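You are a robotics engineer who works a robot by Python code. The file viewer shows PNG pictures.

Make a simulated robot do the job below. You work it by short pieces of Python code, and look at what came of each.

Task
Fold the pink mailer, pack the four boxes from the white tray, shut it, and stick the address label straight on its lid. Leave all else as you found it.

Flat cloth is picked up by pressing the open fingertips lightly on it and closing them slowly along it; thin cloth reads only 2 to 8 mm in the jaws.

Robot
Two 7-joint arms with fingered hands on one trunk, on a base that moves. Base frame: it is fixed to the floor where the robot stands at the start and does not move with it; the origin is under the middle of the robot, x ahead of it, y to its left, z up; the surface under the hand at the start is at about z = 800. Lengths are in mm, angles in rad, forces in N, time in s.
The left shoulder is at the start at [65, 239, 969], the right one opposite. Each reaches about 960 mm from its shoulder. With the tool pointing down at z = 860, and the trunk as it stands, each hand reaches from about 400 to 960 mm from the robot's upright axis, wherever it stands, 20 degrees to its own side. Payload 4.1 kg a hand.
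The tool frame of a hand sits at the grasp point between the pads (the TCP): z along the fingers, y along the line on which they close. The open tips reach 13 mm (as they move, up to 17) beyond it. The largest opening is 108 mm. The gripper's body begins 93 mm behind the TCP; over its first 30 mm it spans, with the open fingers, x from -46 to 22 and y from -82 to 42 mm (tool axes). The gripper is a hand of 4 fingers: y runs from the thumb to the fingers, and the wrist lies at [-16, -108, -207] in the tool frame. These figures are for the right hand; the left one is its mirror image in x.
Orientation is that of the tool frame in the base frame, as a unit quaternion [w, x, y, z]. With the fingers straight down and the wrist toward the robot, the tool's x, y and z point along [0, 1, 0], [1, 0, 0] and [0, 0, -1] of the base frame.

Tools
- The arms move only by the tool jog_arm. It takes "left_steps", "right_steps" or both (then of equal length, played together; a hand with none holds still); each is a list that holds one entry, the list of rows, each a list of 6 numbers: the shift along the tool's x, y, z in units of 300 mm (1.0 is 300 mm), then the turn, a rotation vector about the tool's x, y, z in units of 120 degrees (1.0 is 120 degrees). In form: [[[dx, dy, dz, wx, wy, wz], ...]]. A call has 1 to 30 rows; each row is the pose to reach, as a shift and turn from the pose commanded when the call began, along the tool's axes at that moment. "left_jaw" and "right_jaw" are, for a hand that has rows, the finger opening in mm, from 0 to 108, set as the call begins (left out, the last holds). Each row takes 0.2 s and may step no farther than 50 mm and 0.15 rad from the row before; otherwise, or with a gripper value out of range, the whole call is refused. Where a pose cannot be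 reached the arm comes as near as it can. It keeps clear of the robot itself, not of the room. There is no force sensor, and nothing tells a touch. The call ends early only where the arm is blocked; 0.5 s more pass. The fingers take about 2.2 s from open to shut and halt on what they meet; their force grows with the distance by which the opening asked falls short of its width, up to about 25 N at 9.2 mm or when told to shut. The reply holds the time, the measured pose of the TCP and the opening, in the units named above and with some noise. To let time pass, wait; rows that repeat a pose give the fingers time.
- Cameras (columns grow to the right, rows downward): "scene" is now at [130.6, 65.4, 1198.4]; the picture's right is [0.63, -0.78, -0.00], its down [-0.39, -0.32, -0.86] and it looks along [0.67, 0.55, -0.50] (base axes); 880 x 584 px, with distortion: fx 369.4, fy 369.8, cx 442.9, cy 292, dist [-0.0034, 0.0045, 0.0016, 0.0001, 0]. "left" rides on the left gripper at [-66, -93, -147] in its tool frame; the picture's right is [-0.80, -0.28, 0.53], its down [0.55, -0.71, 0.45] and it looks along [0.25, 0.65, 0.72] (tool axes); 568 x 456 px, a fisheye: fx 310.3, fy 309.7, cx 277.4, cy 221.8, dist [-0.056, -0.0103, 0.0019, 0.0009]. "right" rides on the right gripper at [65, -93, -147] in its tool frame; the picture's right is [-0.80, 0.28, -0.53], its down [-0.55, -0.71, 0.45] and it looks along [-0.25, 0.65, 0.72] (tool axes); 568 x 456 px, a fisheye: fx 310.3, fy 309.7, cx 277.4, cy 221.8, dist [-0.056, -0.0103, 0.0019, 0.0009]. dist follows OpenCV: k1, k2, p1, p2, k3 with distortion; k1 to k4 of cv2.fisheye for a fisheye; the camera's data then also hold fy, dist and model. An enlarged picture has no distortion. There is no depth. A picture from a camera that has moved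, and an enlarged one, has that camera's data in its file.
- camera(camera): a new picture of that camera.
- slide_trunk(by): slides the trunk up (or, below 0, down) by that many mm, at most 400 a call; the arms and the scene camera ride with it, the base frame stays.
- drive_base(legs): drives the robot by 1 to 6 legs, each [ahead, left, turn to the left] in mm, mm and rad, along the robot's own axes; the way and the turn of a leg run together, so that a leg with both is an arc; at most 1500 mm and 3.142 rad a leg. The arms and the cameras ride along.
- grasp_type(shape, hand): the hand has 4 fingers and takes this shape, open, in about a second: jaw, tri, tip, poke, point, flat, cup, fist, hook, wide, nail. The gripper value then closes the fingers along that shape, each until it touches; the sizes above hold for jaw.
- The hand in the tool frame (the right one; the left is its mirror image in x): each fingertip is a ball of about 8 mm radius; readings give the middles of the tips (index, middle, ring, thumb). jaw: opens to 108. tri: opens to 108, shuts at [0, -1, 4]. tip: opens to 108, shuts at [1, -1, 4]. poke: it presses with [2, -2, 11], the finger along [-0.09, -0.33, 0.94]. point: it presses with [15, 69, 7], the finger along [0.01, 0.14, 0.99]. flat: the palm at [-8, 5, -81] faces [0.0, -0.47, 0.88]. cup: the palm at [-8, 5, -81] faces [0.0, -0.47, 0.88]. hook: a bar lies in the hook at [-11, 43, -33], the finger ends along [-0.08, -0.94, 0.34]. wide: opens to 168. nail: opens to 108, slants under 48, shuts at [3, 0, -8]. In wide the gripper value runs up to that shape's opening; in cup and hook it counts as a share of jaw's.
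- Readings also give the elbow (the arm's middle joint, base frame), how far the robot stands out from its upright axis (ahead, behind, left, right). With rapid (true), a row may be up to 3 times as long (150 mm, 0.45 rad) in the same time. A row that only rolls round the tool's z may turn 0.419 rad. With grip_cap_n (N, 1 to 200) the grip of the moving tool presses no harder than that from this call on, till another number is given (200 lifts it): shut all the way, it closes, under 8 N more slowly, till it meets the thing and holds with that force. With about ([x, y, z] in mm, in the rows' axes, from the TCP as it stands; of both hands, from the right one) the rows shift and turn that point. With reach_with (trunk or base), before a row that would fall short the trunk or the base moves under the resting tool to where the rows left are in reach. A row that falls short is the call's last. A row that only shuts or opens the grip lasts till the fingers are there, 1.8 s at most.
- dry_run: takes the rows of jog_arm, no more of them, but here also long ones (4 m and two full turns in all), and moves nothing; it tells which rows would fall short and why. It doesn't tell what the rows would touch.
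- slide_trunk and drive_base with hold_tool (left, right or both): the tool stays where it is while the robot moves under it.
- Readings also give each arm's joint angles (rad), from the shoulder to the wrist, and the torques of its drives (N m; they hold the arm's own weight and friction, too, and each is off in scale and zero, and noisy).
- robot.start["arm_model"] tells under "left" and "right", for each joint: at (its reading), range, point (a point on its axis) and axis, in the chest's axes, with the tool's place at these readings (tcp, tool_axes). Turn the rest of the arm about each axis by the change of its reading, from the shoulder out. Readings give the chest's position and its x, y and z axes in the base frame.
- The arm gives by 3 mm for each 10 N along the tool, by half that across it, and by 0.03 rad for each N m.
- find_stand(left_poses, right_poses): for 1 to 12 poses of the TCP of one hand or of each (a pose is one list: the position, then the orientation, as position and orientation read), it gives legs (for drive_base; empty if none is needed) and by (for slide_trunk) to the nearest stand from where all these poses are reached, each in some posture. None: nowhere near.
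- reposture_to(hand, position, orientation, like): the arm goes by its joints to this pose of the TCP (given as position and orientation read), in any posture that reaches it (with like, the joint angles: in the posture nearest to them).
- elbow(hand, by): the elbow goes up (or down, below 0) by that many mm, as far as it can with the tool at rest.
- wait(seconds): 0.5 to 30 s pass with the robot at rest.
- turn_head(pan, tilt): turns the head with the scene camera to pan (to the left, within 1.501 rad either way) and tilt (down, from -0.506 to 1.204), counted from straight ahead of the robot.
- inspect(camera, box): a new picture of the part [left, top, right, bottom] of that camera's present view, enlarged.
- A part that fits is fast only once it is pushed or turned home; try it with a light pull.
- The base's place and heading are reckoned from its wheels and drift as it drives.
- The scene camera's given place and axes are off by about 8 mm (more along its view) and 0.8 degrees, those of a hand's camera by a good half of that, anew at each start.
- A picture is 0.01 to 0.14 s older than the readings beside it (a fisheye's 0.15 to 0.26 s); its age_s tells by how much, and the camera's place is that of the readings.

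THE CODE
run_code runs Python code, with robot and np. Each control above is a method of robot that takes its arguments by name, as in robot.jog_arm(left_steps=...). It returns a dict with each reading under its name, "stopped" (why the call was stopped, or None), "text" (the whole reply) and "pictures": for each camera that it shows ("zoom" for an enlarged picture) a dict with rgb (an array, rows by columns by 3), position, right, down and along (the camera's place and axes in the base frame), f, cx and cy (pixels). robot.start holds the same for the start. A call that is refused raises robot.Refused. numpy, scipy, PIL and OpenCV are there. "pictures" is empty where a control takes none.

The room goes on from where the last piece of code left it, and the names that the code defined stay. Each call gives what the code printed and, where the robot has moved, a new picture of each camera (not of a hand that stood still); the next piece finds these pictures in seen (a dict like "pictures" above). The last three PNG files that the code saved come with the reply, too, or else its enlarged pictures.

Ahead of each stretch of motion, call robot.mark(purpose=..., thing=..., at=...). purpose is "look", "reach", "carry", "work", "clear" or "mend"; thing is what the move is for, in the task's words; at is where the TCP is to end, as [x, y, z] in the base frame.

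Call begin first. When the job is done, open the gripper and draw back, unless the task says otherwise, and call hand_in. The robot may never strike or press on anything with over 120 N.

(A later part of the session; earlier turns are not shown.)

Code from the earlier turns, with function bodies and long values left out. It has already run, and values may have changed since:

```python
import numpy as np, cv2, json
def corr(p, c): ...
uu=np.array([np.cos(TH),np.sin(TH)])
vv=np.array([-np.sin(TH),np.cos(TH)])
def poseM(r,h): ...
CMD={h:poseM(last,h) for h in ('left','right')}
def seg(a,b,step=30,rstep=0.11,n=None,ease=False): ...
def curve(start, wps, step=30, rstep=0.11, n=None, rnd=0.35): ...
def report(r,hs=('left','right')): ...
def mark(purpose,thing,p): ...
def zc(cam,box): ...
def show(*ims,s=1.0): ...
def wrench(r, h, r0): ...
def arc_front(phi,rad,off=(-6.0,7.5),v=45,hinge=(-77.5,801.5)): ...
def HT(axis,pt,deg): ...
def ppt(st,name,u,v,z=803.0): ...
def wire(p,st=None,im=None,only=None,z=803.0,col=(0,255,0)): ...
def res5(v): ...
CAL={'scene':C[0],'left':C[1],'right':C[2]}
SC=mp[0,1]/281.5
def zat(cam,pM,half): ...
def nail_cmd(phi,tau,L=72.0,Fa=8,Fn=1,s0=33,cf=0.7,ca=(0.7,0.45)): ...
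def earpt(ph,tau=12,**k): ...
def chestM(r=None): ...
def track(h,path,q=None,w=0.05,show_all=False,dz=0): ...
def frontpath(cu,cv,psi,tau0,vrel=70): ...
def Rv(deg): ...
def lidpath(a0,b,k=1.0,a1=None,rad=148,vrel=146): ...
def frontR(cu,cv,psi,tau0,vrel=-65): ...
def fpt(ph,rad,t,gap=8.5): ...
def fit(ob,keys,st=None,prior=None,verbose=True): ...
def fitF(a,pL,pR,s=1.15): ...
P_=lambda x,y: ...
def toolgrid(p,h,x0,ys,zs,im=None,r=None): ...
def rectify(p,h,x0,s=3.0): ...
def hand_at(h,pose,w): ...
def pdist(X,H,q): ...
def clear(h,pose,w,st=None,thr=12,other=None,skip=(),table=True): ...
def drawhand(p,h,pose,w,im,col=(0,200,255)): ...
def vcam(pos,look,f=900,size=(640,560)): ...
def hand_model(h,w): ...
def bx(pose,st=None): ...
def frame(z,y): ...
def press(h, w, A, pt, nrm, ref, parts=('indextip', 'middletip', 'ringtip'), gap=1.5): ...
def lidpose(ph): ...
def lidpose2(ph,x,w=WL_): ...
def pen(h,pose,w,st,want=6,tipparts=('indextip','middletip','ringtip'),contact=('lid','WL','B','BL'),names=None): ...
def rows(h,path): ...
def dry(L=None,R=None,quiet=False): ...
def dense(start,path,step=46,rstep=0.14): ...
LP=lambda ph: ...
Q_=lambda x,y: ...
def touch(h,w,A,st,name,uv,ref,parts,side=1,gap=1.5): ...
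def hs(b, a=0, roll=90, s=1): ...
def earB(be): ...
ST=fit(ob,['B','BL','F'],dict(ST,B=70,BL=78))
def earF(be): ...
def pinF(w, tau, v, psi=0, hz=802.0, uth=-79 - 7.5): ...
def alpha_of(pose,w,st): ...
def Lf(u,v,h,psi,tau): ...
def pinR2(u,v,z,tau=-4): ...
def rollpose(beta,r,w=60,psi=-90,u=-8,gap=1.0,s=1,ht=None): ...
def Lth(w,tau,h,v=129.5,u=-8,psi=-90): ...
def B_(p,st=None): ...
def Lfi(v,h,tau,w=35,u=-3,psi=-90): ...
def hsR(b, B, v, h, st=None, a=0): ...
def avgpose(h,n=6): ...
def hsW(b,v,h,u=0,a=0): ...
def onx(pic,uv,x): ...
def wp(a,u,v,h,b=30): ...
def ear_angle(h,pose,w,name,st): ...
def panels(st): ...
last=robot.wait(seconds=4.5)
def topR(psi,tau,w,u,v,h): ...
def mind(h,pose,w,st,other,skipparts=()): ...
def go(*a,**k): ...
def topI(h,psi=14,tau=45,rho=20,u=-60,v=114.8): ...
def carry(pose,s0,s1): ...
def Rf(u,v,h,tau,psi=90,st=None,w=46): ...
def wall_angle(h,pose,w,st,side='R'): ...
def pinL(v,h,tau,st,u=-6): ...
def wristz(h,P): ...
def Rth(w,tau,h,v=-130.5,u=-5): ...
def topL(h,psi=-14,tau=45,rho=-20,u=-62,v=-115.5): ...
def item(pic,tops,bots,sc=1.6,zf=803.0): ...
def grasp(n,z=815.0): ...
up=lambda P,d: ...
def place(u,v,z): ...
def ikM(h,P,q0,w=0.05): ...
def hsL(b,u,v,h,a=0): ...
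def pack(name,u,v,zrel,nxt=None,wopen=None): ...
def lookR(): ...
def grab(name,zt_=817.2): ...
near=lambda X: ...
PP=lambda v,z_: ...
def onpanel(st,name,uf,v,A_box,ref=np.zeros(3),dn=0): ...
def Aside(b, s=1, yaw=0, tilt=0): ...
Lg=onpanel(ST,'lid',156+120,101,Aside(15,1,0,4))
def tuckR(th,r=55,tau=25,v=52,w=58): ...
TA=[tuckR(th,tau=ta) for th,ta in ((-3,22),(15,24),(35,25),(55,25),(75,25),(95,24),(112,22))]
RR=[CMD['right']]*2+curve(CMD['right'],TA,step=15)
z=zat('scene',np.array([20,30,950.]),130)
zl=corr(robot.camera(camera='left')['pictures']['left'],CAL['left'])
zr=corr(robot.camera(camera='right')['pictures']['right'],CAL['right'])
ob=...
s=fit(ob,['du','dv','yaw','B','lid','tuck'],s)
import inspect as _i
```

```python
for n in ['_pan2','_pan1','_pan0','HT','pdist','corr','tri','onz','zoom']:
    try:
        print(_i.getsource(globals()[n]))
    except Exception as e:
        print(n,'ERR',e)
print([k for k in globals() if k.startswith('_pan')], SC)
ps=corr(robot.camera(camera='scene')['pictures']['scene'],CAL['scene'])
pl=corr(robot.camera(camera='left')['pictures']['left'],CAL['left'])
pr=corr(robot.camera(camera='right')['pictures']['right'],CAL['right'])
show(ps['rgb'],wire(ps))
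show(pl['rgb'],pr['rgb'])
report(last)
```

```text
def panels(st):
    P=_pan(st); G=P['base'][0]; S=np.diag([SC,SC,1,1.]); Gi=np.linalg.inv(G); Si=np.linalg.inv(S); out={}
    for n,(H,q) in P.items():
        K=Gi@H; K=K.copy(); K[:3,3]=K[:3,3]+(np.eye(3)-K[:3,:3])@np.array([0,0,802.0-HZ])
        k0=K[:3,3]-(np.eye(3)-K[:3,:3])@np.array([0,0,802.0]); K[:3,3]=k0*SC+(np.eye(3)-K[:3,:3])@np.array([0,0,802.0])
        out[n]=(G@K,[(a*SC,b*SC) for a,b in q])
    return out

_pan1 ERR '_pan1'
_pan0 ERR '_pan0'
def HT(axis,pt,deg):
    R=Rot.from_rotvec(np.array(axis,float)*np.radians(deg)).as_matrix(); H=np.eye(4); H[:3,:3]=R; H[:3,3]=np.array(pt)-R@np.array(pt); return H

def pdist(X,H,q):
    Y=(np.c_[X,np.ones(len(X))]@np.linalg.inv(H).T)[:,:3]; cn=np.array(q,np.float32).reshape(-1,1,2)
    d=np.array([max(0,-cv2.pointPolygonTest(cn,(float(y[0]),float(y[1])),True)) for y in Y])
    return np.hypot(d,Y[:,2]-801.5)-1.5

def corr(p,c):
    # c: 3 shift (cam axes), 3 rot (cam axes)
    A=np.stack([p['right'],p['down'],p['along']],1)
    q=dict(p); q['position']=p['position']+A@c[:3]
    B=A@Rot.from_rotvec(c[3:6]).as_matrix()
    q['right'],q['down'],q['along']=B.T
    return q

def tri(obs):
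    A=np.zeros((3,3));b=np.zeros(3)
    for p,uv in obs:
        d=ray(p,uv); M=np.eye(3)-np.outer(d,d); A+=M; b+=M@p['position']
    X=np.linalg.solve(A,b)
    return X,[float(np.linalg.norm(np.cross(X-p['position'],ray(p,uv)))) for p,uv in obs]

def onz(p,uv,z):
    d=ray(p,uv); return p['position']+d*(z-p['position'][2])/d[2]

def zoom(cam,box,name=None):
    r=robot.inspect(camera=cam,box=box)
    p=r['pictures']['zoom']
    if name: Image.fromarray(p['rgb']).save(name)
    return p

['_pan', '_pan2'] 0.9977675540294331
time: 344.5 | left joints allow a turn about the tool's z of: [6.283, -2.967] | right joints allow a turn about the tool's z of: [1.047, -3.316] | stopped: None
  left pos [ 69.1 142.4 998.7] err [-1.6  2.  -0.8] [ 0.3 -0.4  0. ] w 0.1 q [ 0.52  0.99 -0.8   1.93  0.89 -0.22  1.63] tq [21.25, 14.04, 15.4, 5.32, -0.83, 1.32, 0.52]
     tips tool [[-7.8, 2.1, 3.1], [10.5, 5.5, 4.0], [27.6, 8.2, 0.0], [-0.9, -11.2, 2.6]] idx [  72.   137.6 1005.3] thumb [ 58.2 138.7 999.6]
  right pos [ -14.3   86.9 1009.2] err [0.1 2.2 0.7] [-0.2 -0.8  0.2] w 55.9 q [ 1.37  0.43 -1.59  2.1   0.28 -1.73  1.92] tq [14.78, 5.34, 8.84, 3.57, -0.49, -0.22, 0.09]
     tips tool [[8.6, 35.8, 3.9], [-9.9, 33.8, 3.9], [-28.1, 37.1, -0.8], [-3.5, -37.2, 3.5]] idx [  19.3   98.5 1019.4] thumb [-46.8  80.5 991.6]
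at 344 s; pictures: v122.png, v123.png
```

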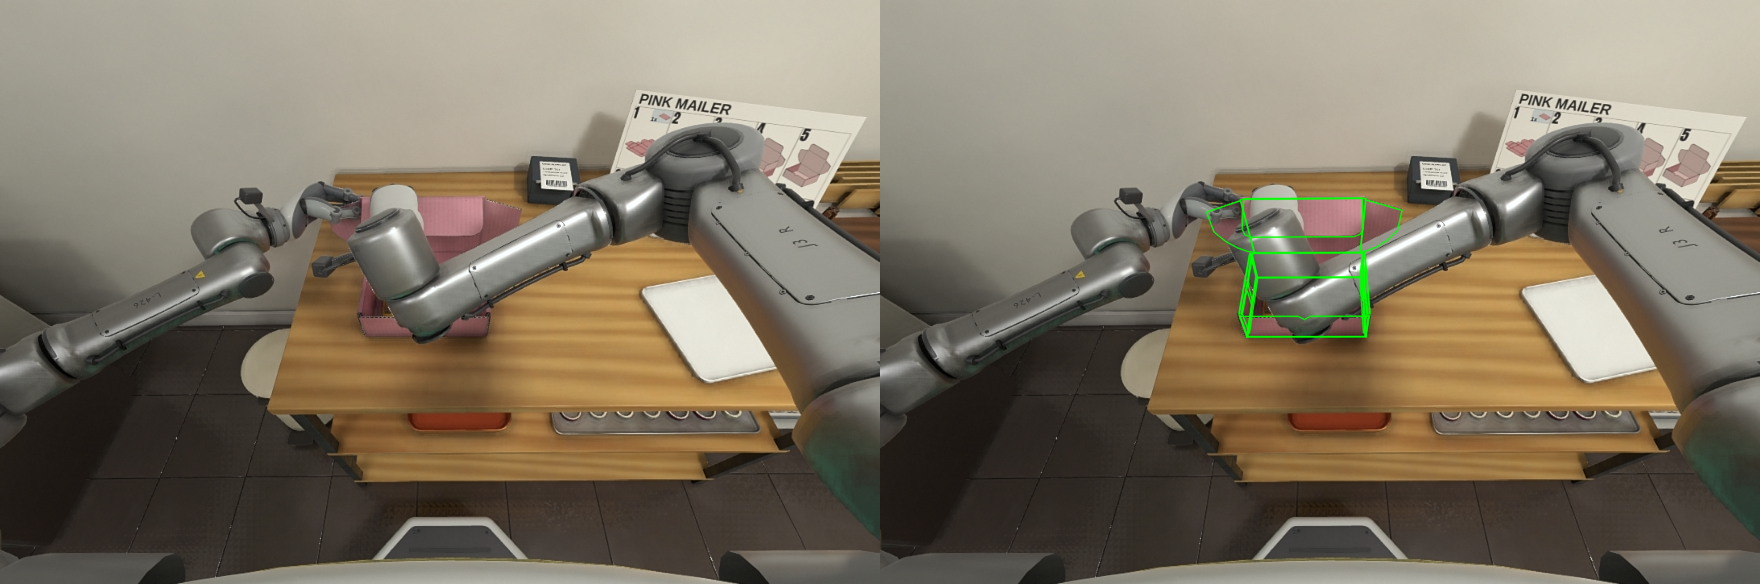

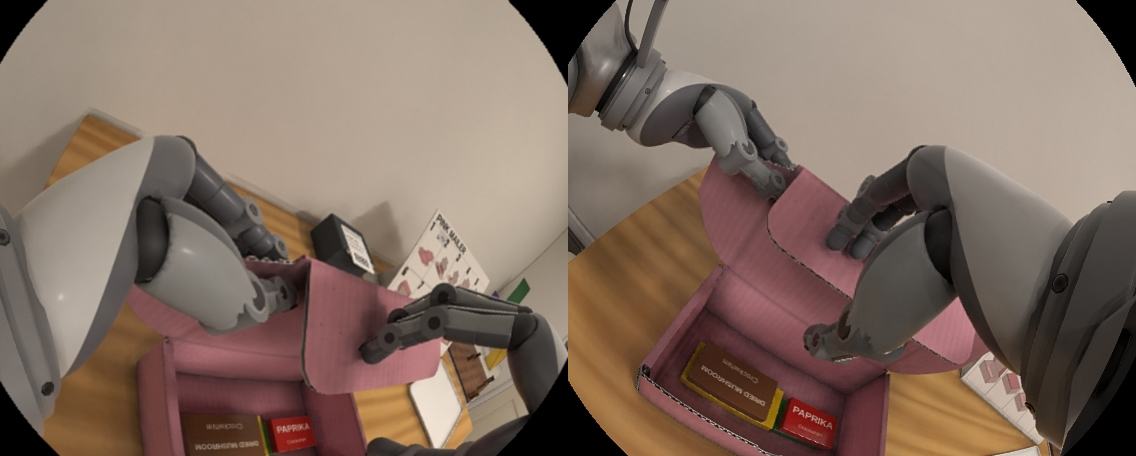

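```python
def gam(st): return st['B']+st['lid']-90
def wingP(h,st,s_,r,b,lag=0,ref=(0,0,3.5),dn=0,yaw=None,tilt=None):
    sd=1 if h=='left' else -1; n='WL' if sd==1 else 'WR'
    A=Aside(b,sd,(st[n]+lag) if yaw is None else yaw,-gam(st) if tilt is None else tilt)
    return onpanel(st,n,156+s_,sd*(110.5+r),A,ref,dn)
print('lid pt at L pinch',ppt(ST,'lid',156+122,101,801.5).round(1))
st0=dict(ST,tuck=57)
Rw=wingP('right',st0,105,35,55); print(Rw[0].round(1),clear('right',Rw,30,st0,other=(Lg,0)))
back=lambda P,d:(P[0]-P[1][:,2]*d,P[1])
w1=tuckR(80,r=64); print(w1[0].round(1))
w2=(np.array([-28,40,1078.]),seg(w1,Rw,n=4)[0][1])
w3=(np.array([20,-110,1075.]),seg(w1,Rw,n=4)[2][1])
w4=back(Rw,55)
pR=curve(CMD['right'],[w1,w2,w3,w4,Rw],step=36)
for P in pR: print(P[0].round(0),clear('right',P,40,st0,other=(Lg,0)),wristz('right',P).round(0))
dry(R=pR); q=track('right',pR)
```

```text
lid pt at L pinch [  66.3  139.5 1002.4]
[  64.2 -108.7  987.7] {}
[ -34.2   92.1 1030.8]
[ -25.   89. 1021.] {'tuck': 'index -11'} [-207.   67. 1167.]
[ -33.   83. 1039.] {'tuck': 'index -5'} [-216.   65. 1183.]
[ -31.   63. 1057.] {'tuck': 'middletip -5'} [-209.   33. 1206.]
[ -26.   38. 1074.] {'tuck': 'middletip 8'} [-198.   -5. 1227.]
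[ -17.    7. 1077.] {'tuck': 'ringtip 12'} [-182.  -49. 1234.]
[  -7.  -25. 1077.] {} [-165.  -94. 1235.]
[   3.  -58. 1076.] {} [-147. -139. 1236.]
[  14.  -90. 1075.] {} [-130. -184. 1235.]
[  29. -116. 1065.] {} [-106. -224. 1223.]
[  48. -131. 1046.] {} [ -79. -252. 1201.]
[  61. -133. 1024.] {} [ -60. -263. 1176.]
[  63. -120. 1004.] {} [ -58. -250. 1156.]
[  64. -109.  988.] {} [ -56. -239. 1140.]
every row is in reach
max err 0.0 min margin 0.07 end q [ 0.69  0.85 -0.78  2.05  0.64 -0.98  1.41] elbow [-278. -486. 1058.]
at 344 s; pictures: scene
```

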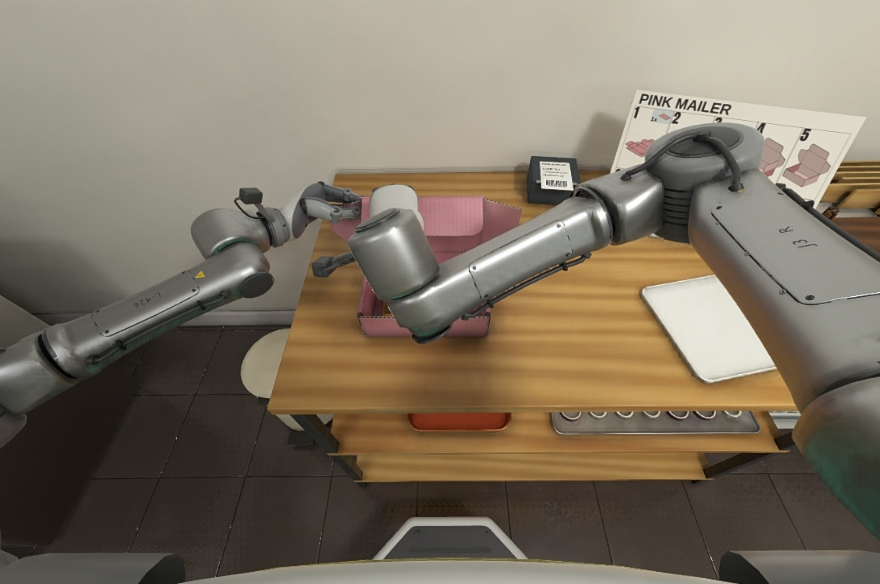

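```python
w2=(np.array([-36,50,1082.]),w2[1]); w3=(np.array([15,-105,1084.]),w3[1])
pR=curve(CMD['right'],[w1,w2,w3,w4,Rw],step=36)
mark('reach','right wing of the pink mailer lid',Rw[0])
r=go(R=pR,rj=36)
ST['tuck']=57
ps=zat('scene',[50,39,960],80); pr=corr(robot.camera(camera='right')['pictures']['right'],CAL['right']); pl=corr(robot.camera(camera='left')['pictures']['left'],CAL['left'])
show(ps['rgb'],wire(ps,only=['lid','tuck','WL','WR','F','sL','sR']))
show(pl['rgb'],pr['rgb'],wire(pr,only=['lid','tuck','WL','WR','F','sL','sR']))
```

```text
time: 347.8 | right joints allow a turn about the tool's z of: [1.92, -6.283] | stopped: None
  right pos [  65.6 -108.   985.8] err [ 1.4  0.7 -1.9] [-0.1 -0.1 -0. ] w 35.0 q [ 0.92  1.04 -1.16  2.05  0.55 -0.75  1.72] tq [15.18, 12.06, 12.23, 3.79, -1.37, 0.83, 0.14]
     tips tool [[7.4, 25.7, 4.9], [-10.3, 25.3, 4.0], [-29.1, 25.8, 0.2], [-1.4, -26.3, 2.7]] idx [ 91.3 -99.4 987.9] thumb [  39.6 -107.2  980.9]
at 348 s; pictures: scene, right, v124.png, v125.png
```

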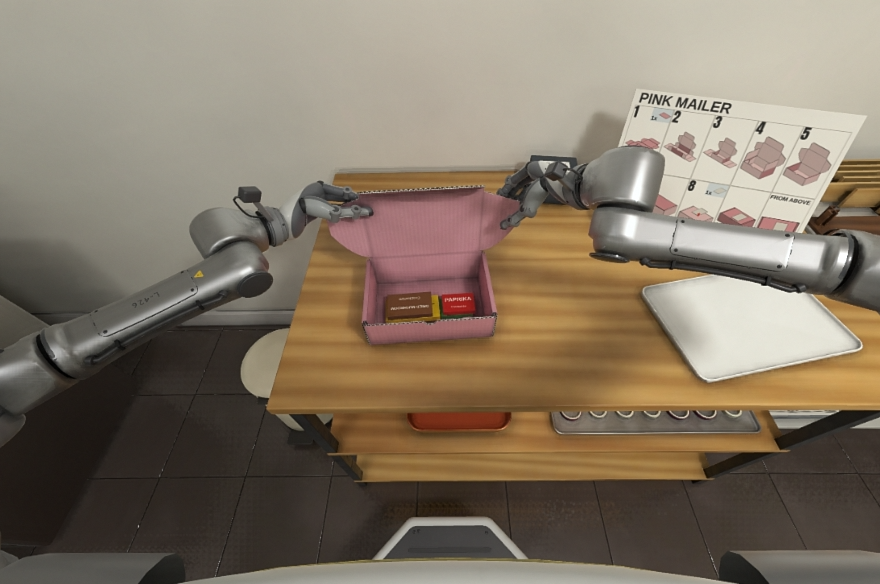

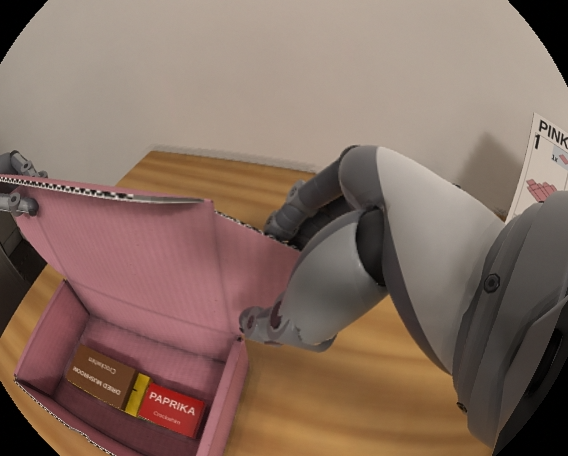

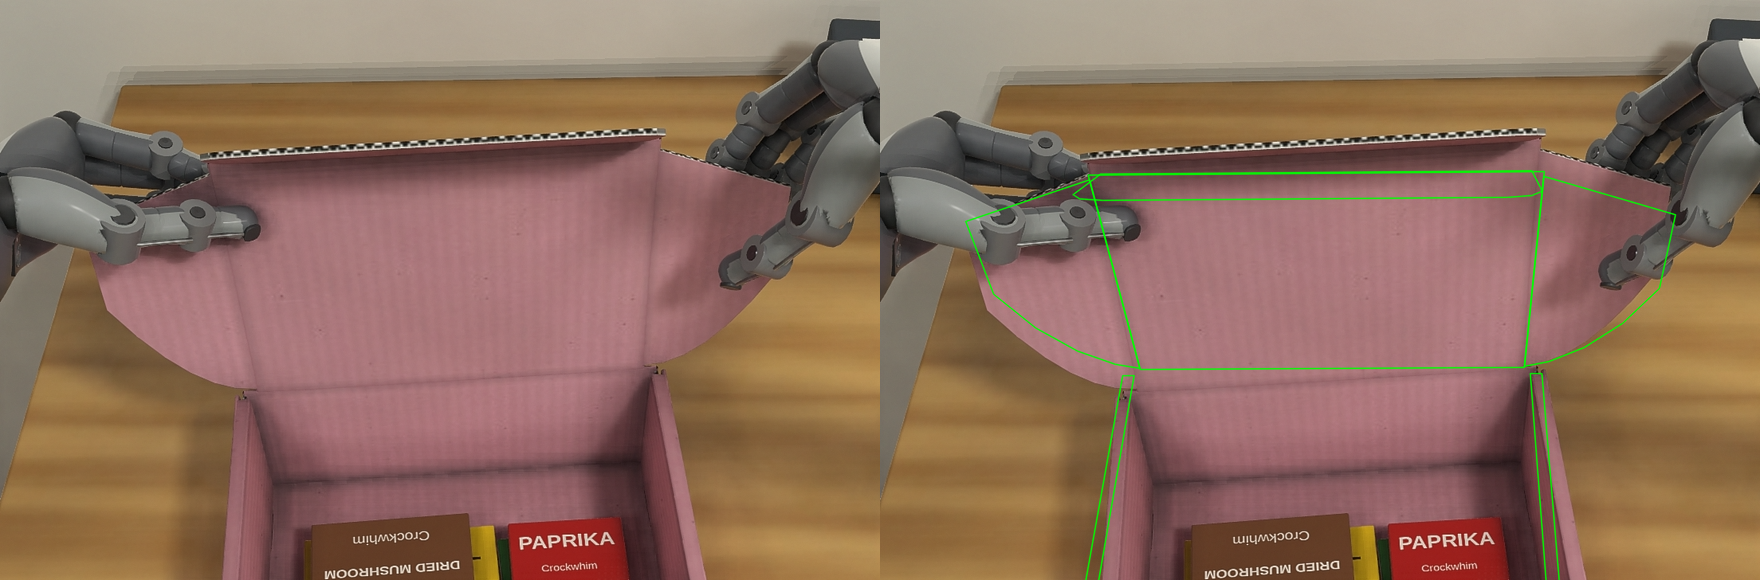

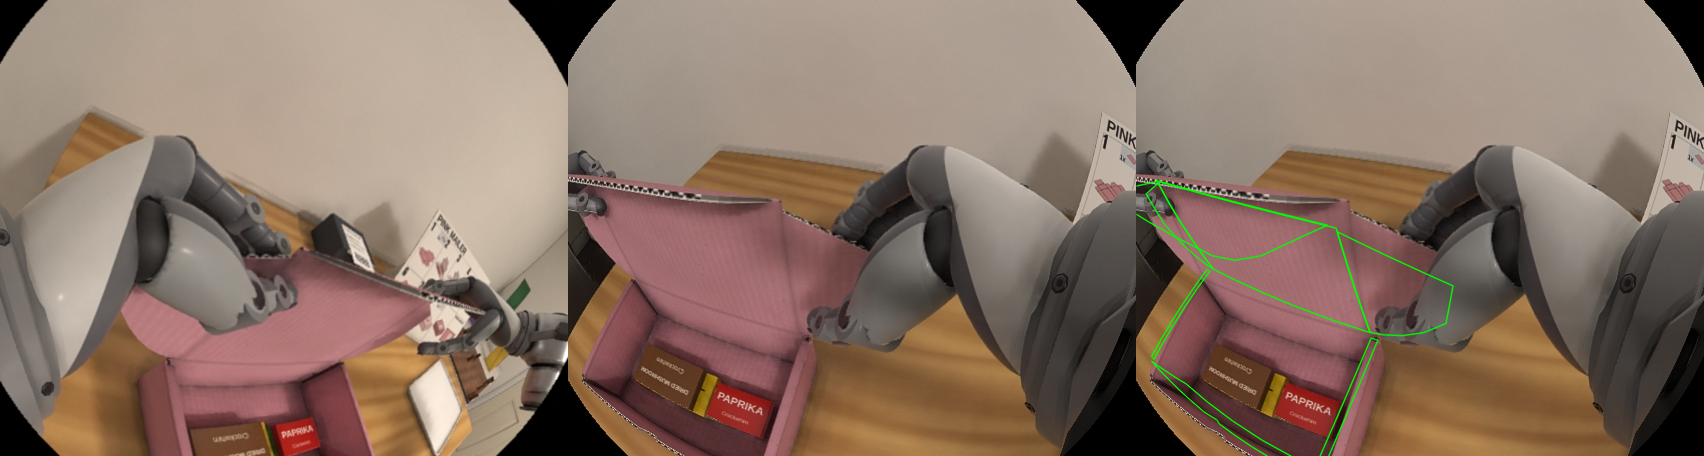

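```python
pf=zat('scene',[-40,39,850],60)
pr2=zc('right',[0,130,330,456]); pl2=zc('left',[110,190,470,456])
show(pf['rgb']); show(pr2['rgb'],pl2['rgb'])
print(pr2['rgb'].shape,pl2['rgb'].shape,pf['rgb'].shape)
```

```text
(568, 568, 3) (568, 568, 3) (580, 880, 3)
at 348 s; pictures: v126.png, v127.png
```

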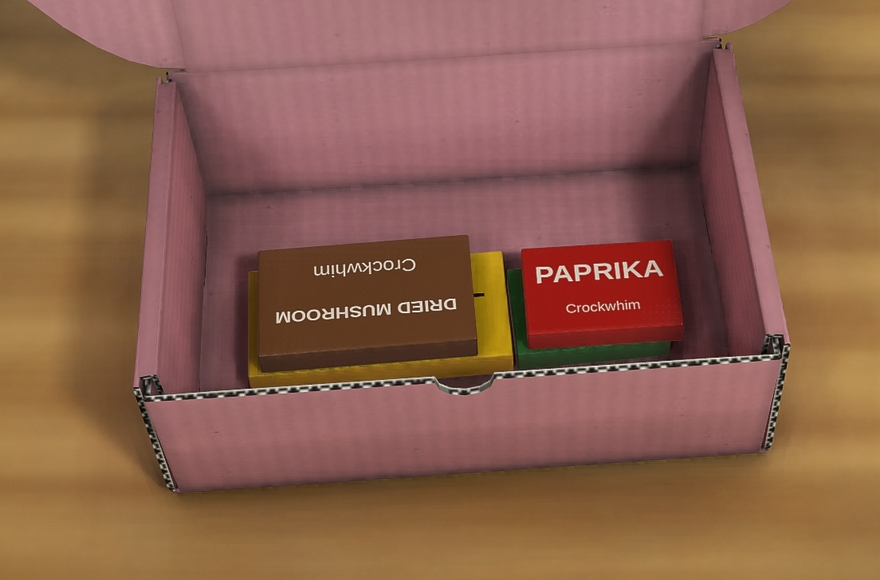

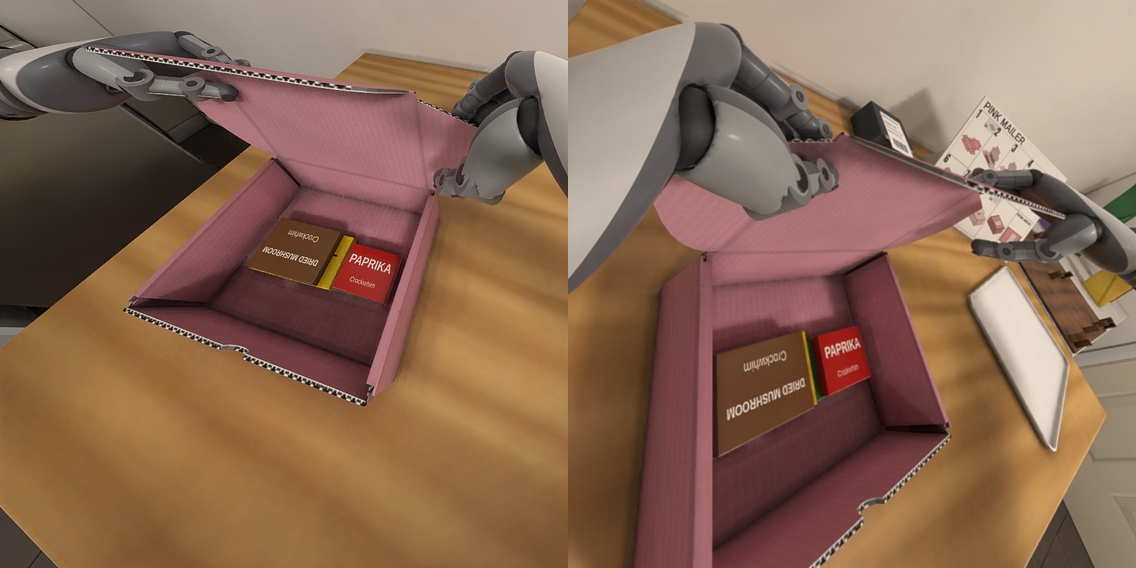

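```python
ob=[(pf,'F',(-154.3,117.8,801.5),(143,398)),(pf,'F',(-154.3,-117.8,801.5),(782,357)),(pf,'F',(-77.5,117.8,800),(177,491)),(pf,'F',(-77.5,-117.8,800),(764,451)),
(pf,'lid',(156,110.5),(187,72)),(pf,'lid',(156,-110.5),(703,39)),
(ps,'lid',(156,110.5),(255,390)),(ps,'lid',(156,-110.5),(644,368)),(ps,'WR',(299,-110.5,801.5),(662,150)),(ps,'WL',(299,110.5,801.5),(208,174)),(ps,'WL',(220.4,178.1),(107,309)),
(pr2,'F',(-154.3,117.8,801.5),(124,310)),(pr2,'F',(-154.3,-117.8,801.5),(365,403)),(pr2,'WR',(299,-110.5,801.5),(415,94)),(pr2,'lid',(156,110.5),(281,159)),
(pl2,'F',(-154.3,-117.8,801.5),(949-568,433)),(pl2,'lid',(156,110.5),(716-568,252)),(pl2,'lid',(302,110.5,801.5),(836-568,139))]
s=fit(ob,['du','dv','yaw','F','B','lid'])
s=fit(ob,['du','dv','yaw','F','B','lid','pitch','roll'])
s=fit(ob,['du','dv','yaw','F','B','lid'])
s['tuck']=48
show(wire(ps,s,only=['lid','tuck','WL','WR','F','sL','sR']),wire(pf,s,only=['lid','tuck','WL','WR','F','sL','sR']))
show(wire(pr2,s,only=['lid','tuck','WL','WR','F','sL','sR']),wire(pl2,s,only=['lid','tuck','WL','WR','F','sL','sR']))
print(ppt(s,'lid',156+122,101,801.5).round(1), wingP('right',s,105,35,55)[0].round(1))
```

```text
{'du': -15.7, 'dv': 33.0, 'yaw': 3.9, 'F': 85.2, 'B': 88.2, 'lid': -2.4} rms mm 1.23
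{'du': -16.2, 'dv': 32.8, 'yaw': 3.8, 'F': 85.2, 'B': 88.3, 'lid': -2.0, 'pitch': 0.4, 'roll': 0.1} rms mm 1.18
{'du': -15.7, 'dv': 33.0, 'yaw': 3.9, 'F': 85.2, 'B': 88.2, 'lid': -2.4} rms mm 1.23
[  66.4  139.7 1002.3] [  82.1 -107.9  987.6]
at 348 s; pictures: v128.png, v129.png
```

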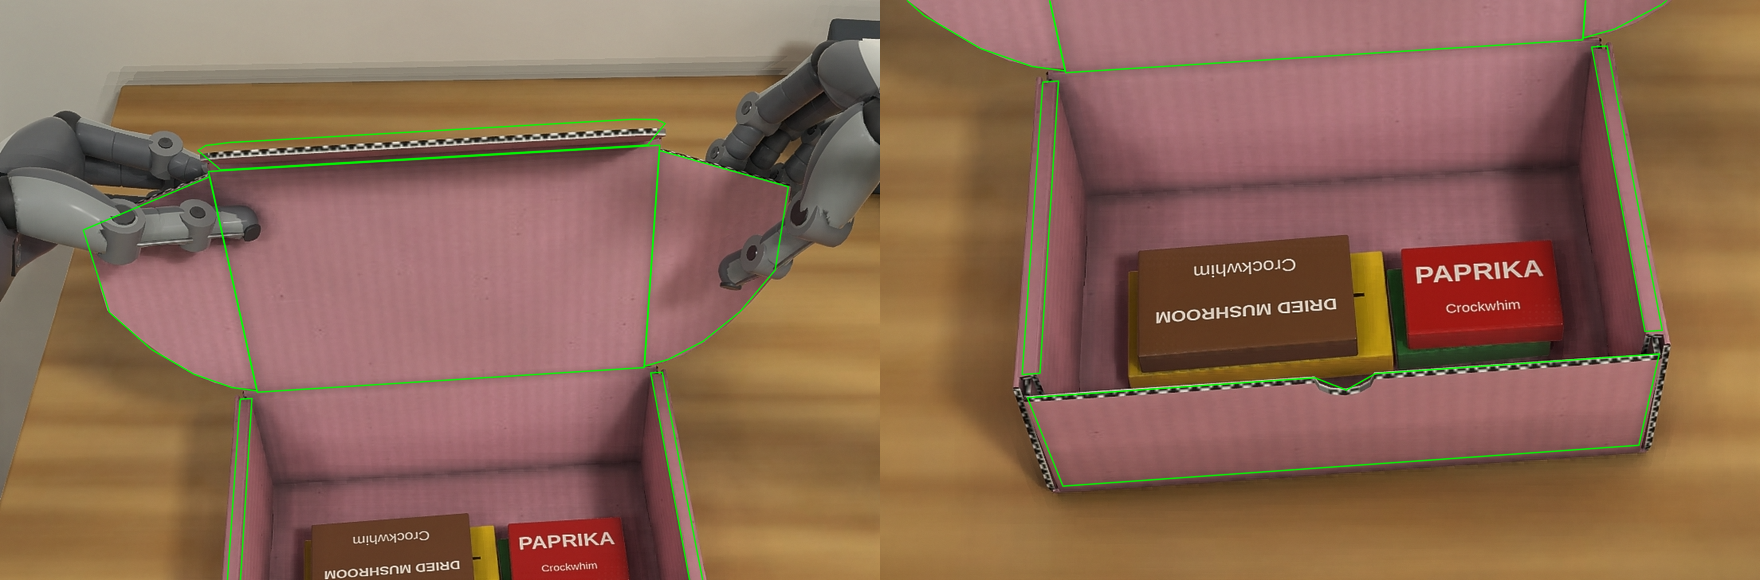

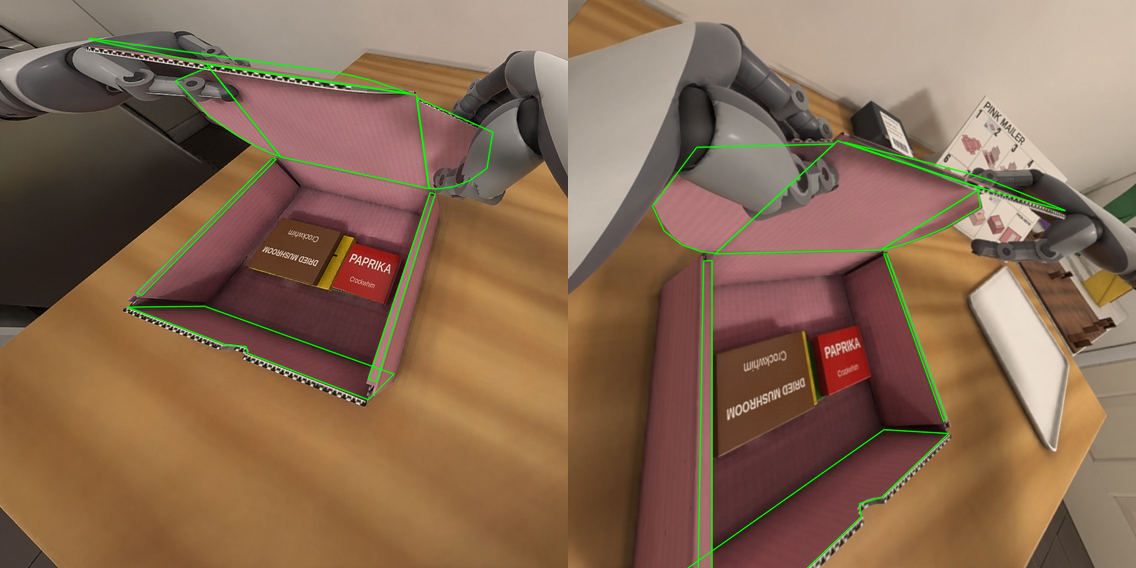

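```python
ST.update(s); ST['tuck']=52; ST['WL']=0; ST['WR']=0
def lagf(th,m=12): return m*min(1,th/30)
def LW(st): return wingP('left',st,100,38,35,lag=lagf(st['WL']))
def RW(st,b=55): return wingP('right',st,105,35,b,lag=lagf(st['WR']))
pL=[];pR=[]
for t in np.linspace(0,1,9):
    st=dict(ST,WL=72*t,WR=33*t,lid=ST['lid']+4*t)
    a,b=LW(st),RW(st); pL.append(a); pR.append(b)
    print(round(st['WL']),a[0].round(0),wristz('left',a).round(0),clear('left',a,3,st,other=(b,3),skip=['WL']),'|',b[0].round(0),wristz('right',b).round(0),clear('right',b,3,st,skip=['WR']))
dry(pL,pR); qL=track('left',pL,show_all=True); qR=track('right',pR)
```

```text
0 [ 62. 190. 982.] [ -50.  361. 1095.] {} | [  82. -108.  988.] [  -5. -246. 1155.] {}
9 [ 54. 189. 982.] [ -93.  330. 1097.] {} | [  78. -108.  988.] [ -23. -236. 1156.] {}
18 [ 47. 187. 983.] [-128.  291. 1098.] {} | [  75. -108.  988.] [ -41. -224. 1155.] {}
27 [ 40. 184. 983.] [-154.  246. 1097.] {} | [  71. -108.  988.] [ -57. -210. 1155.] {}
36 [ 34. 180. 983.] [-169.  205. 1096.] {} | [  68. -107.  988.] [ -72. -196. 1154.] {}
45 [ 29. 175. 983.] [-177.  168. 1094.] {} | [  64. -107.  988.] [ -85. -180. 1153.] {}
54 [ 24. 170. 983.] [-179.  130. 1092.] {} | [  60. -106.  988.] [ -97. -164. 1152.] {}
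63 [ 20. 164. 982.] [-175.   93. 1090.] {} | [  57. -105.  988.] [-106. -146. 1150.] {}
72 [ 17. 158. 982.] [-165.   57. 1088.] {} | [  54. -104.  988.] [-114. -132. 1149.] {}
every row is in reach
    [ 62. 190. 982.] e 0.0 m 0.54 [ 0.67  1.18 -0.93  1.98  1.   -0.4   1.49] [-329.  557. 1136.]
    [ 54. 189. 982.] e 0.0 m 0.43 [ 0.44  1.   -0.66  2.08  0.59 -0.7   1.77] [-362.  535. 1053.]
    [ 47. 187. 983.] e 0.0 m 0.35 [ 0.33  0.79 -0.53  2.17  0.3  -1.    1.87] [-380.  489.  983.]
    [ 40. 184. 983.] e 0.0 m 0.31 [ 0.28  0.56 -0.48  2.2   0.03 -1.26  1.89] [-388.  420.  926.]
    [ 34. 180. 983.] e 0.0 m 0.32 [ 0.25  0.35 -0.46  2.19 -0.22 -1.4   1.86] [-395.  347.  890.]
    [ 29. 175. 983.] e 0.0 m 0.36 [ 0.23  0.16 -0.44  2.15 -0.46 -1.47  1.83] [-403.  278.  872.]
    [ 24. 170. 983.] e 0.0 m 0.41 [ 0.23  0.01 -0.43  2.08 -0.68 -1.49  1.85] [-410.  220.  868.]
    [ 20. 164. 982.] e 0.0 m 0.29 [ 0.23 -0.11 -0.42  2.   -0.88 -1.52  1.92] [-412.  177.  872.]
    [ 17. 158. 982.] e 0.0 m 0.21 [ 0.25 -0.19 -0.42  1.9  -1.05 -1.57  2.03] [-408.  146.  879.]
max err 0.0 min margin 0.21 end q [ 0.25 -0.19 -0.42  1.9  -1.05 -1.57  2.03] elbow [-408.  146.  879.]
max err 0.0 min margin 0.3 end q [ 0.62  0.47 -0.73  2.1   0.06 -1.71  1.88] elbow [-272. -370.  967.]
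at 348 s; pictures: scene
```

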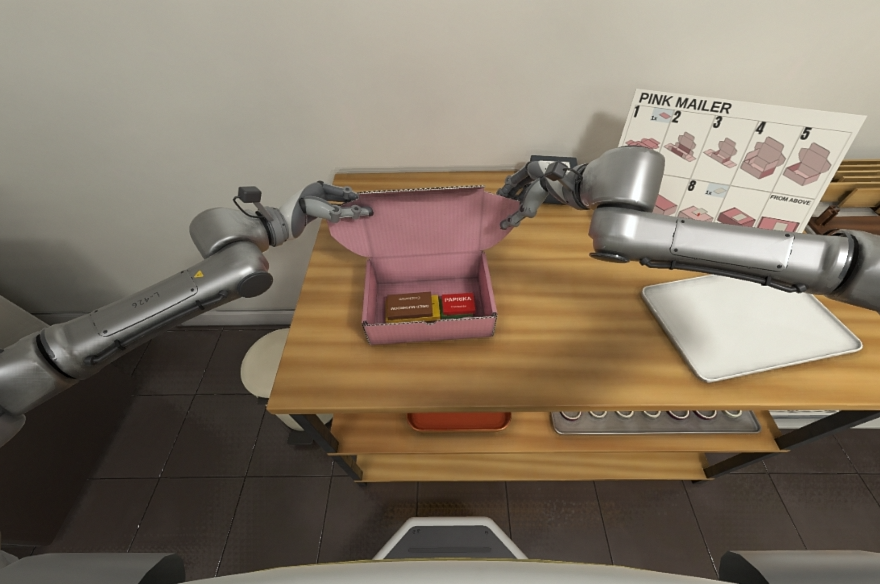

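```python
Lw,Rw=LW(ST),RW(ST)
mark('reach','both wings of the pink mailer lid',Lw[0])
L0=(CMD['left'][0]+[-3,0,0],CMD['left'][1])
a=[L0]+seg(L0,Lw,n=5,ease=True); b=seg(CMD['right'],Rw,n=4,ease=True)
r=go(a,b,lj=24,rj=24)
pr2=zc('right',[0,130,330,456]); pl2=zc('left',[110,190,470,456]); ps=zat('scene',[50,39,960],80)
O=['lid','tuck','WL','WR','F','sL','sR']
show(wire(ps,only=O)); show(wire(pr2,only=O),wire(pl2,only=O))
```

```text
time: 349.4 | left joints allow a turn about the tool's z of: [6.283, -2.967] | right joints allow a turn about the tool's z of: [2.793, -0.349] | stopped: None
  left pos [ 59.9 192.  980. ] err [-1.6  2.4 -1.8] [ 0.  -0.1  0.1] w 24.8 q [ 0.67  1.19 -0.94  1.99  0.96 -0.39  1.53] tq [22.36, 14.59, 15.62, 2.33, -1.13, 1.17, 0.19]
     tips tool [[-8.9, 19.0, 3.8], [10.5, 18.8, 3.9], [28.4, 20.6, 0.2], [1.1, -21.1, 2.9]] idx [ 79.7 185.1 983.8] thumb [ 38.8 188.8 978.9]
  right pos [  84.  -107.9  987.1] err [ 2.   0.1 -0.5] [-0.4 -0.5  0.1] w 25.2 q [ 1.1   1.04 -1.27  1.94  0.93 -0.67  1.53] tq [17.34, 11.63, 12.36, 2.17, -1.19, 1.05, -0.01]
     tips tool [[8.1, 19.2, 3.5], [-10.2, 18.3, 4.2], [-27.8, 20.3, 0.0], [-0.7, -19.6, 2.3]] idx [102.7 -97.9 987.6] thumb [  64.3 -108.5  986.1]
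Traceback (most recent call last):
  File "code169", line 9, in <module>
    show(wire(ps,only=O)); show(wire(pr2,only=O),wire(pl2,only=O))
         ~~~~^^^^^^^^^^^
  File "code30", line 32, in wire
    W=np.array([M2B(x) for x in X]); ok=(W-p['position'])@p['along']>20
                ~~~^^^
  File "code15", line 4, in M2B
    def M2B(p): return np.r_[O+p[0]*uu+p[1]*vv,p[2]]
                             ~^~~~~~~~
numpy._core._exceptions._UFuncNoLoopError: ufunc 'add' did not contain a loop with signature matching types (dtype('<U4'), dtype('float64')) -> None
at 349 s; pictures: scene, right, left, 642_zoom.png, 643_zoom.png, 645_zoom.png
```

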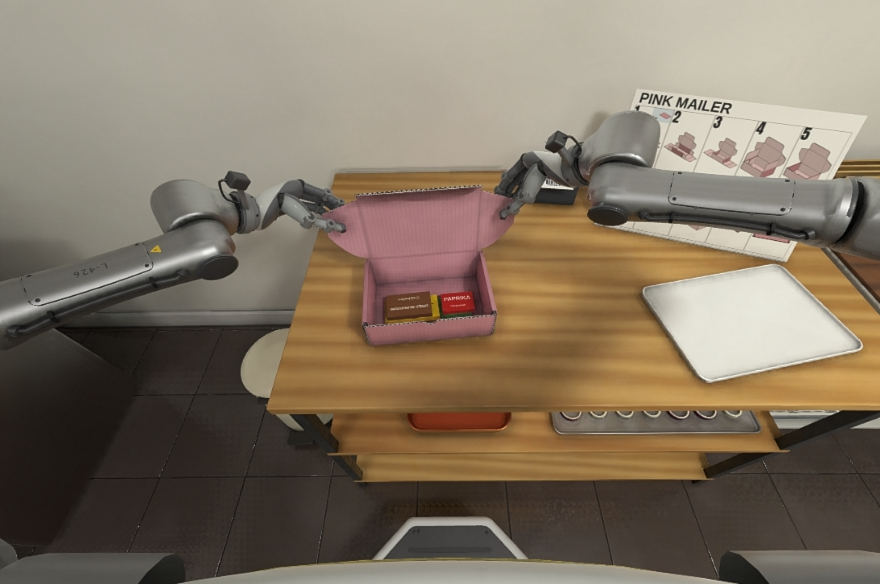

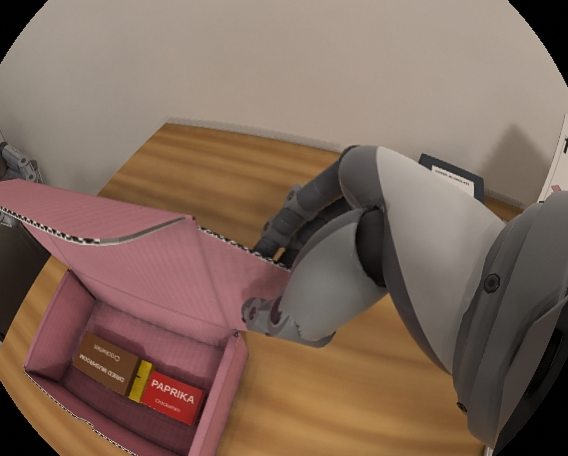

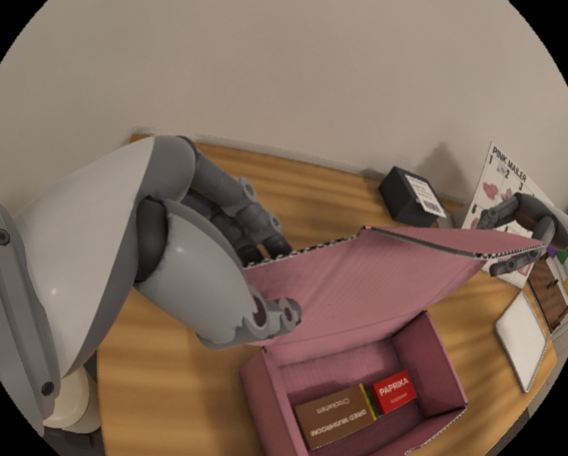

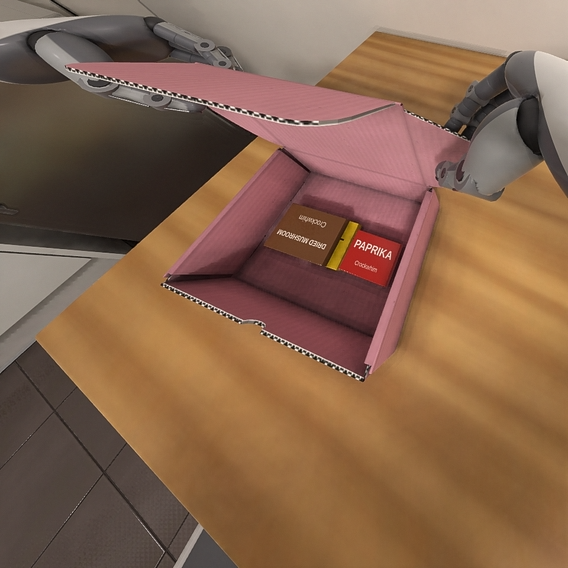

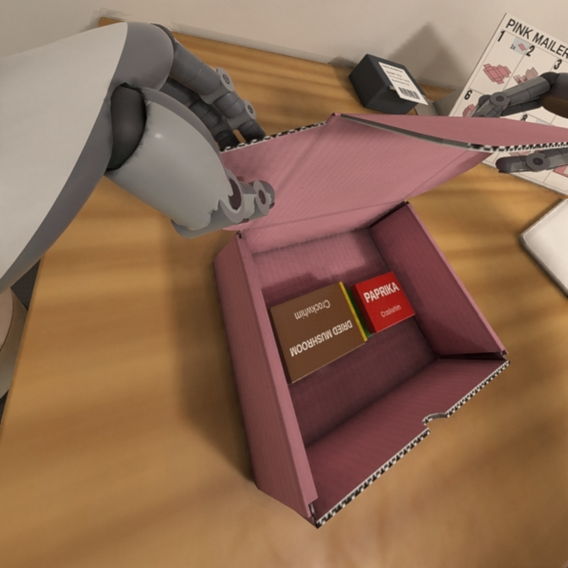

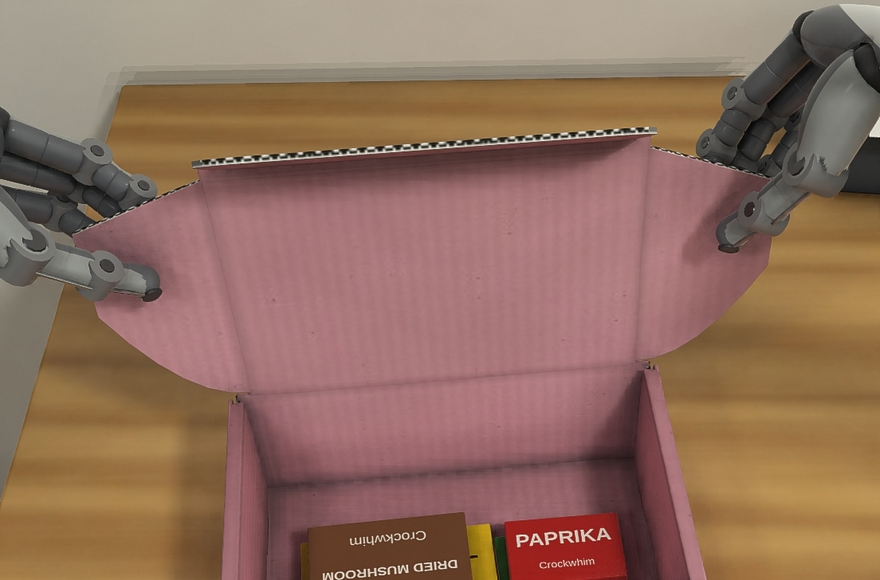

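```python
import linecache
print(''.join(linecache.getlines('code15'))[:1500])
print(uu,vv, np.array([535.1,647.6])-69.1*uu-142.4*vv, np.array([482.6,562.3])+14.3*uu-86.9*vv)
```

```text
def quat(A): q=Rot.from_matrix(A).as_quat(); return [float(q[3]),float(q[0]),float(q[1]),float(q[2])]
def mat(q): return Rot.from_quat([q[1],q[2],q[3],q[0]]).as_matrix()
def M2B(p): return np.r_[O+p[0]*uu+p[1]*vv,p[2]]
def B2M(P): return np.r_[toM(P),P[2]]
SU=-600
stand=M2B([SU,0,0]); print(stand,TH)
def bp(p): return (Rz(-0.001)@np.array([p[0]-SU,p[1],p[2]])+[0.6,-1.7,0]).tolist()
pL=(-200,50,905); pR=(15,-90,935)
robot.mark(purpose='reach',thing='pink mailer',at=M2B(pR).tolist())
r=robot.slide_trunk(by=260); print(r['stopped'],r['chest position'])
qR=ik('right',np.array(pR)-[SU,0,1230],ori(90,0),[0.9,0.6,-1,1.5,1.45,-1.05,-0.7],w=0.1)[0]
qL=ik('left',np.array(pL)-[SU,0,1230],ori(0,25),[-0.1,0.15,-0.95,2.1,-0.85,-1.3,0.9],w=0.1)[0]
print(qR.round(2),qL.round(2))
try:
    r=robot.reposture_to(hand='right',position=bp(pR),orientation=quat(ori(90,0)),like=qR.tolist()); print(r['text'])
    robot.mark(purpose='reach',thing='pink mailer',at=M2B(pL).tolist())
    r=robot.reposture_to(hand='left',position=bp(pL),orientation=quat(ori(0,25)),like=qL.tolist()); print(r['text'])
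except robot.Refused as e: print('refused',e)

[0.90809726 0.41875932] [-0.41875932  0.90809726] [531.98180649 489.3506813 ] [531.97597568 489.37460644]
at 349 s; pictures: none, as the robot has not moved
```

```python
O=np.array([531.98,489.36]); print(poseM(last,'left')[0],poseM(last,'right')[0])
ONLY=['lid','tuck','WL','WR','F','sL','sR']
ob=[(ps,'lid',(156,110.5),(250,394)),(ps,'lid',(156,-110.5),(636,362)),(ps,'WR',(299,-110.5,801.5),(651,146)),(ps,'WL',(299,110.5,801.5),(199,181)),(ps,'WL',(220.4,178.1),(99,318)),(ps,'WL',(273.3,178.2,801.5),(73,234)),(ps,'WR',(220.4,-178.1),(768,265)),
(pr2,'F',(-154.3,117.8,801.5),(161,285)),(pr2,'F',(-154.3,-117.8,801.5),(363,379)),(pr2,'WR',(299,-110.5,801.5),(405,110)),
(pl2,'F',(-154.3,-117.8,801.5),(508,362)),(pl2,'F',(-154.3,117.8,801.5),(318,525)),(pl2,'WL',(299,110.5,801.5),(329,121))]
s=fit(ob,['du','dv','yaw','F','lid','WL','WR'])
show(wire(ps,s,only=ONLY)); show(wire(pr2,s,only=ONLY),wire(pl2,s,only=ONLY))
print(LW(s)[0].round(1),RW(s)[0].round(1))
```

```text
[ 59.9249919  191.99028451 980.        ] [  84.07064405 -107.87981651  987.1       ]
{'du': -14.3, 'dv': 35.5, 'yaw': 5.4, 'F': 83.9, 'lid': -1.5, 'WL': 0.7, 'WR': 1.2} rms mm 0.91
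[ 56.7 193.9 981.9] [  84.6 -103.   987.8]
at 349 s; pictures: v130.png, v131.png
```

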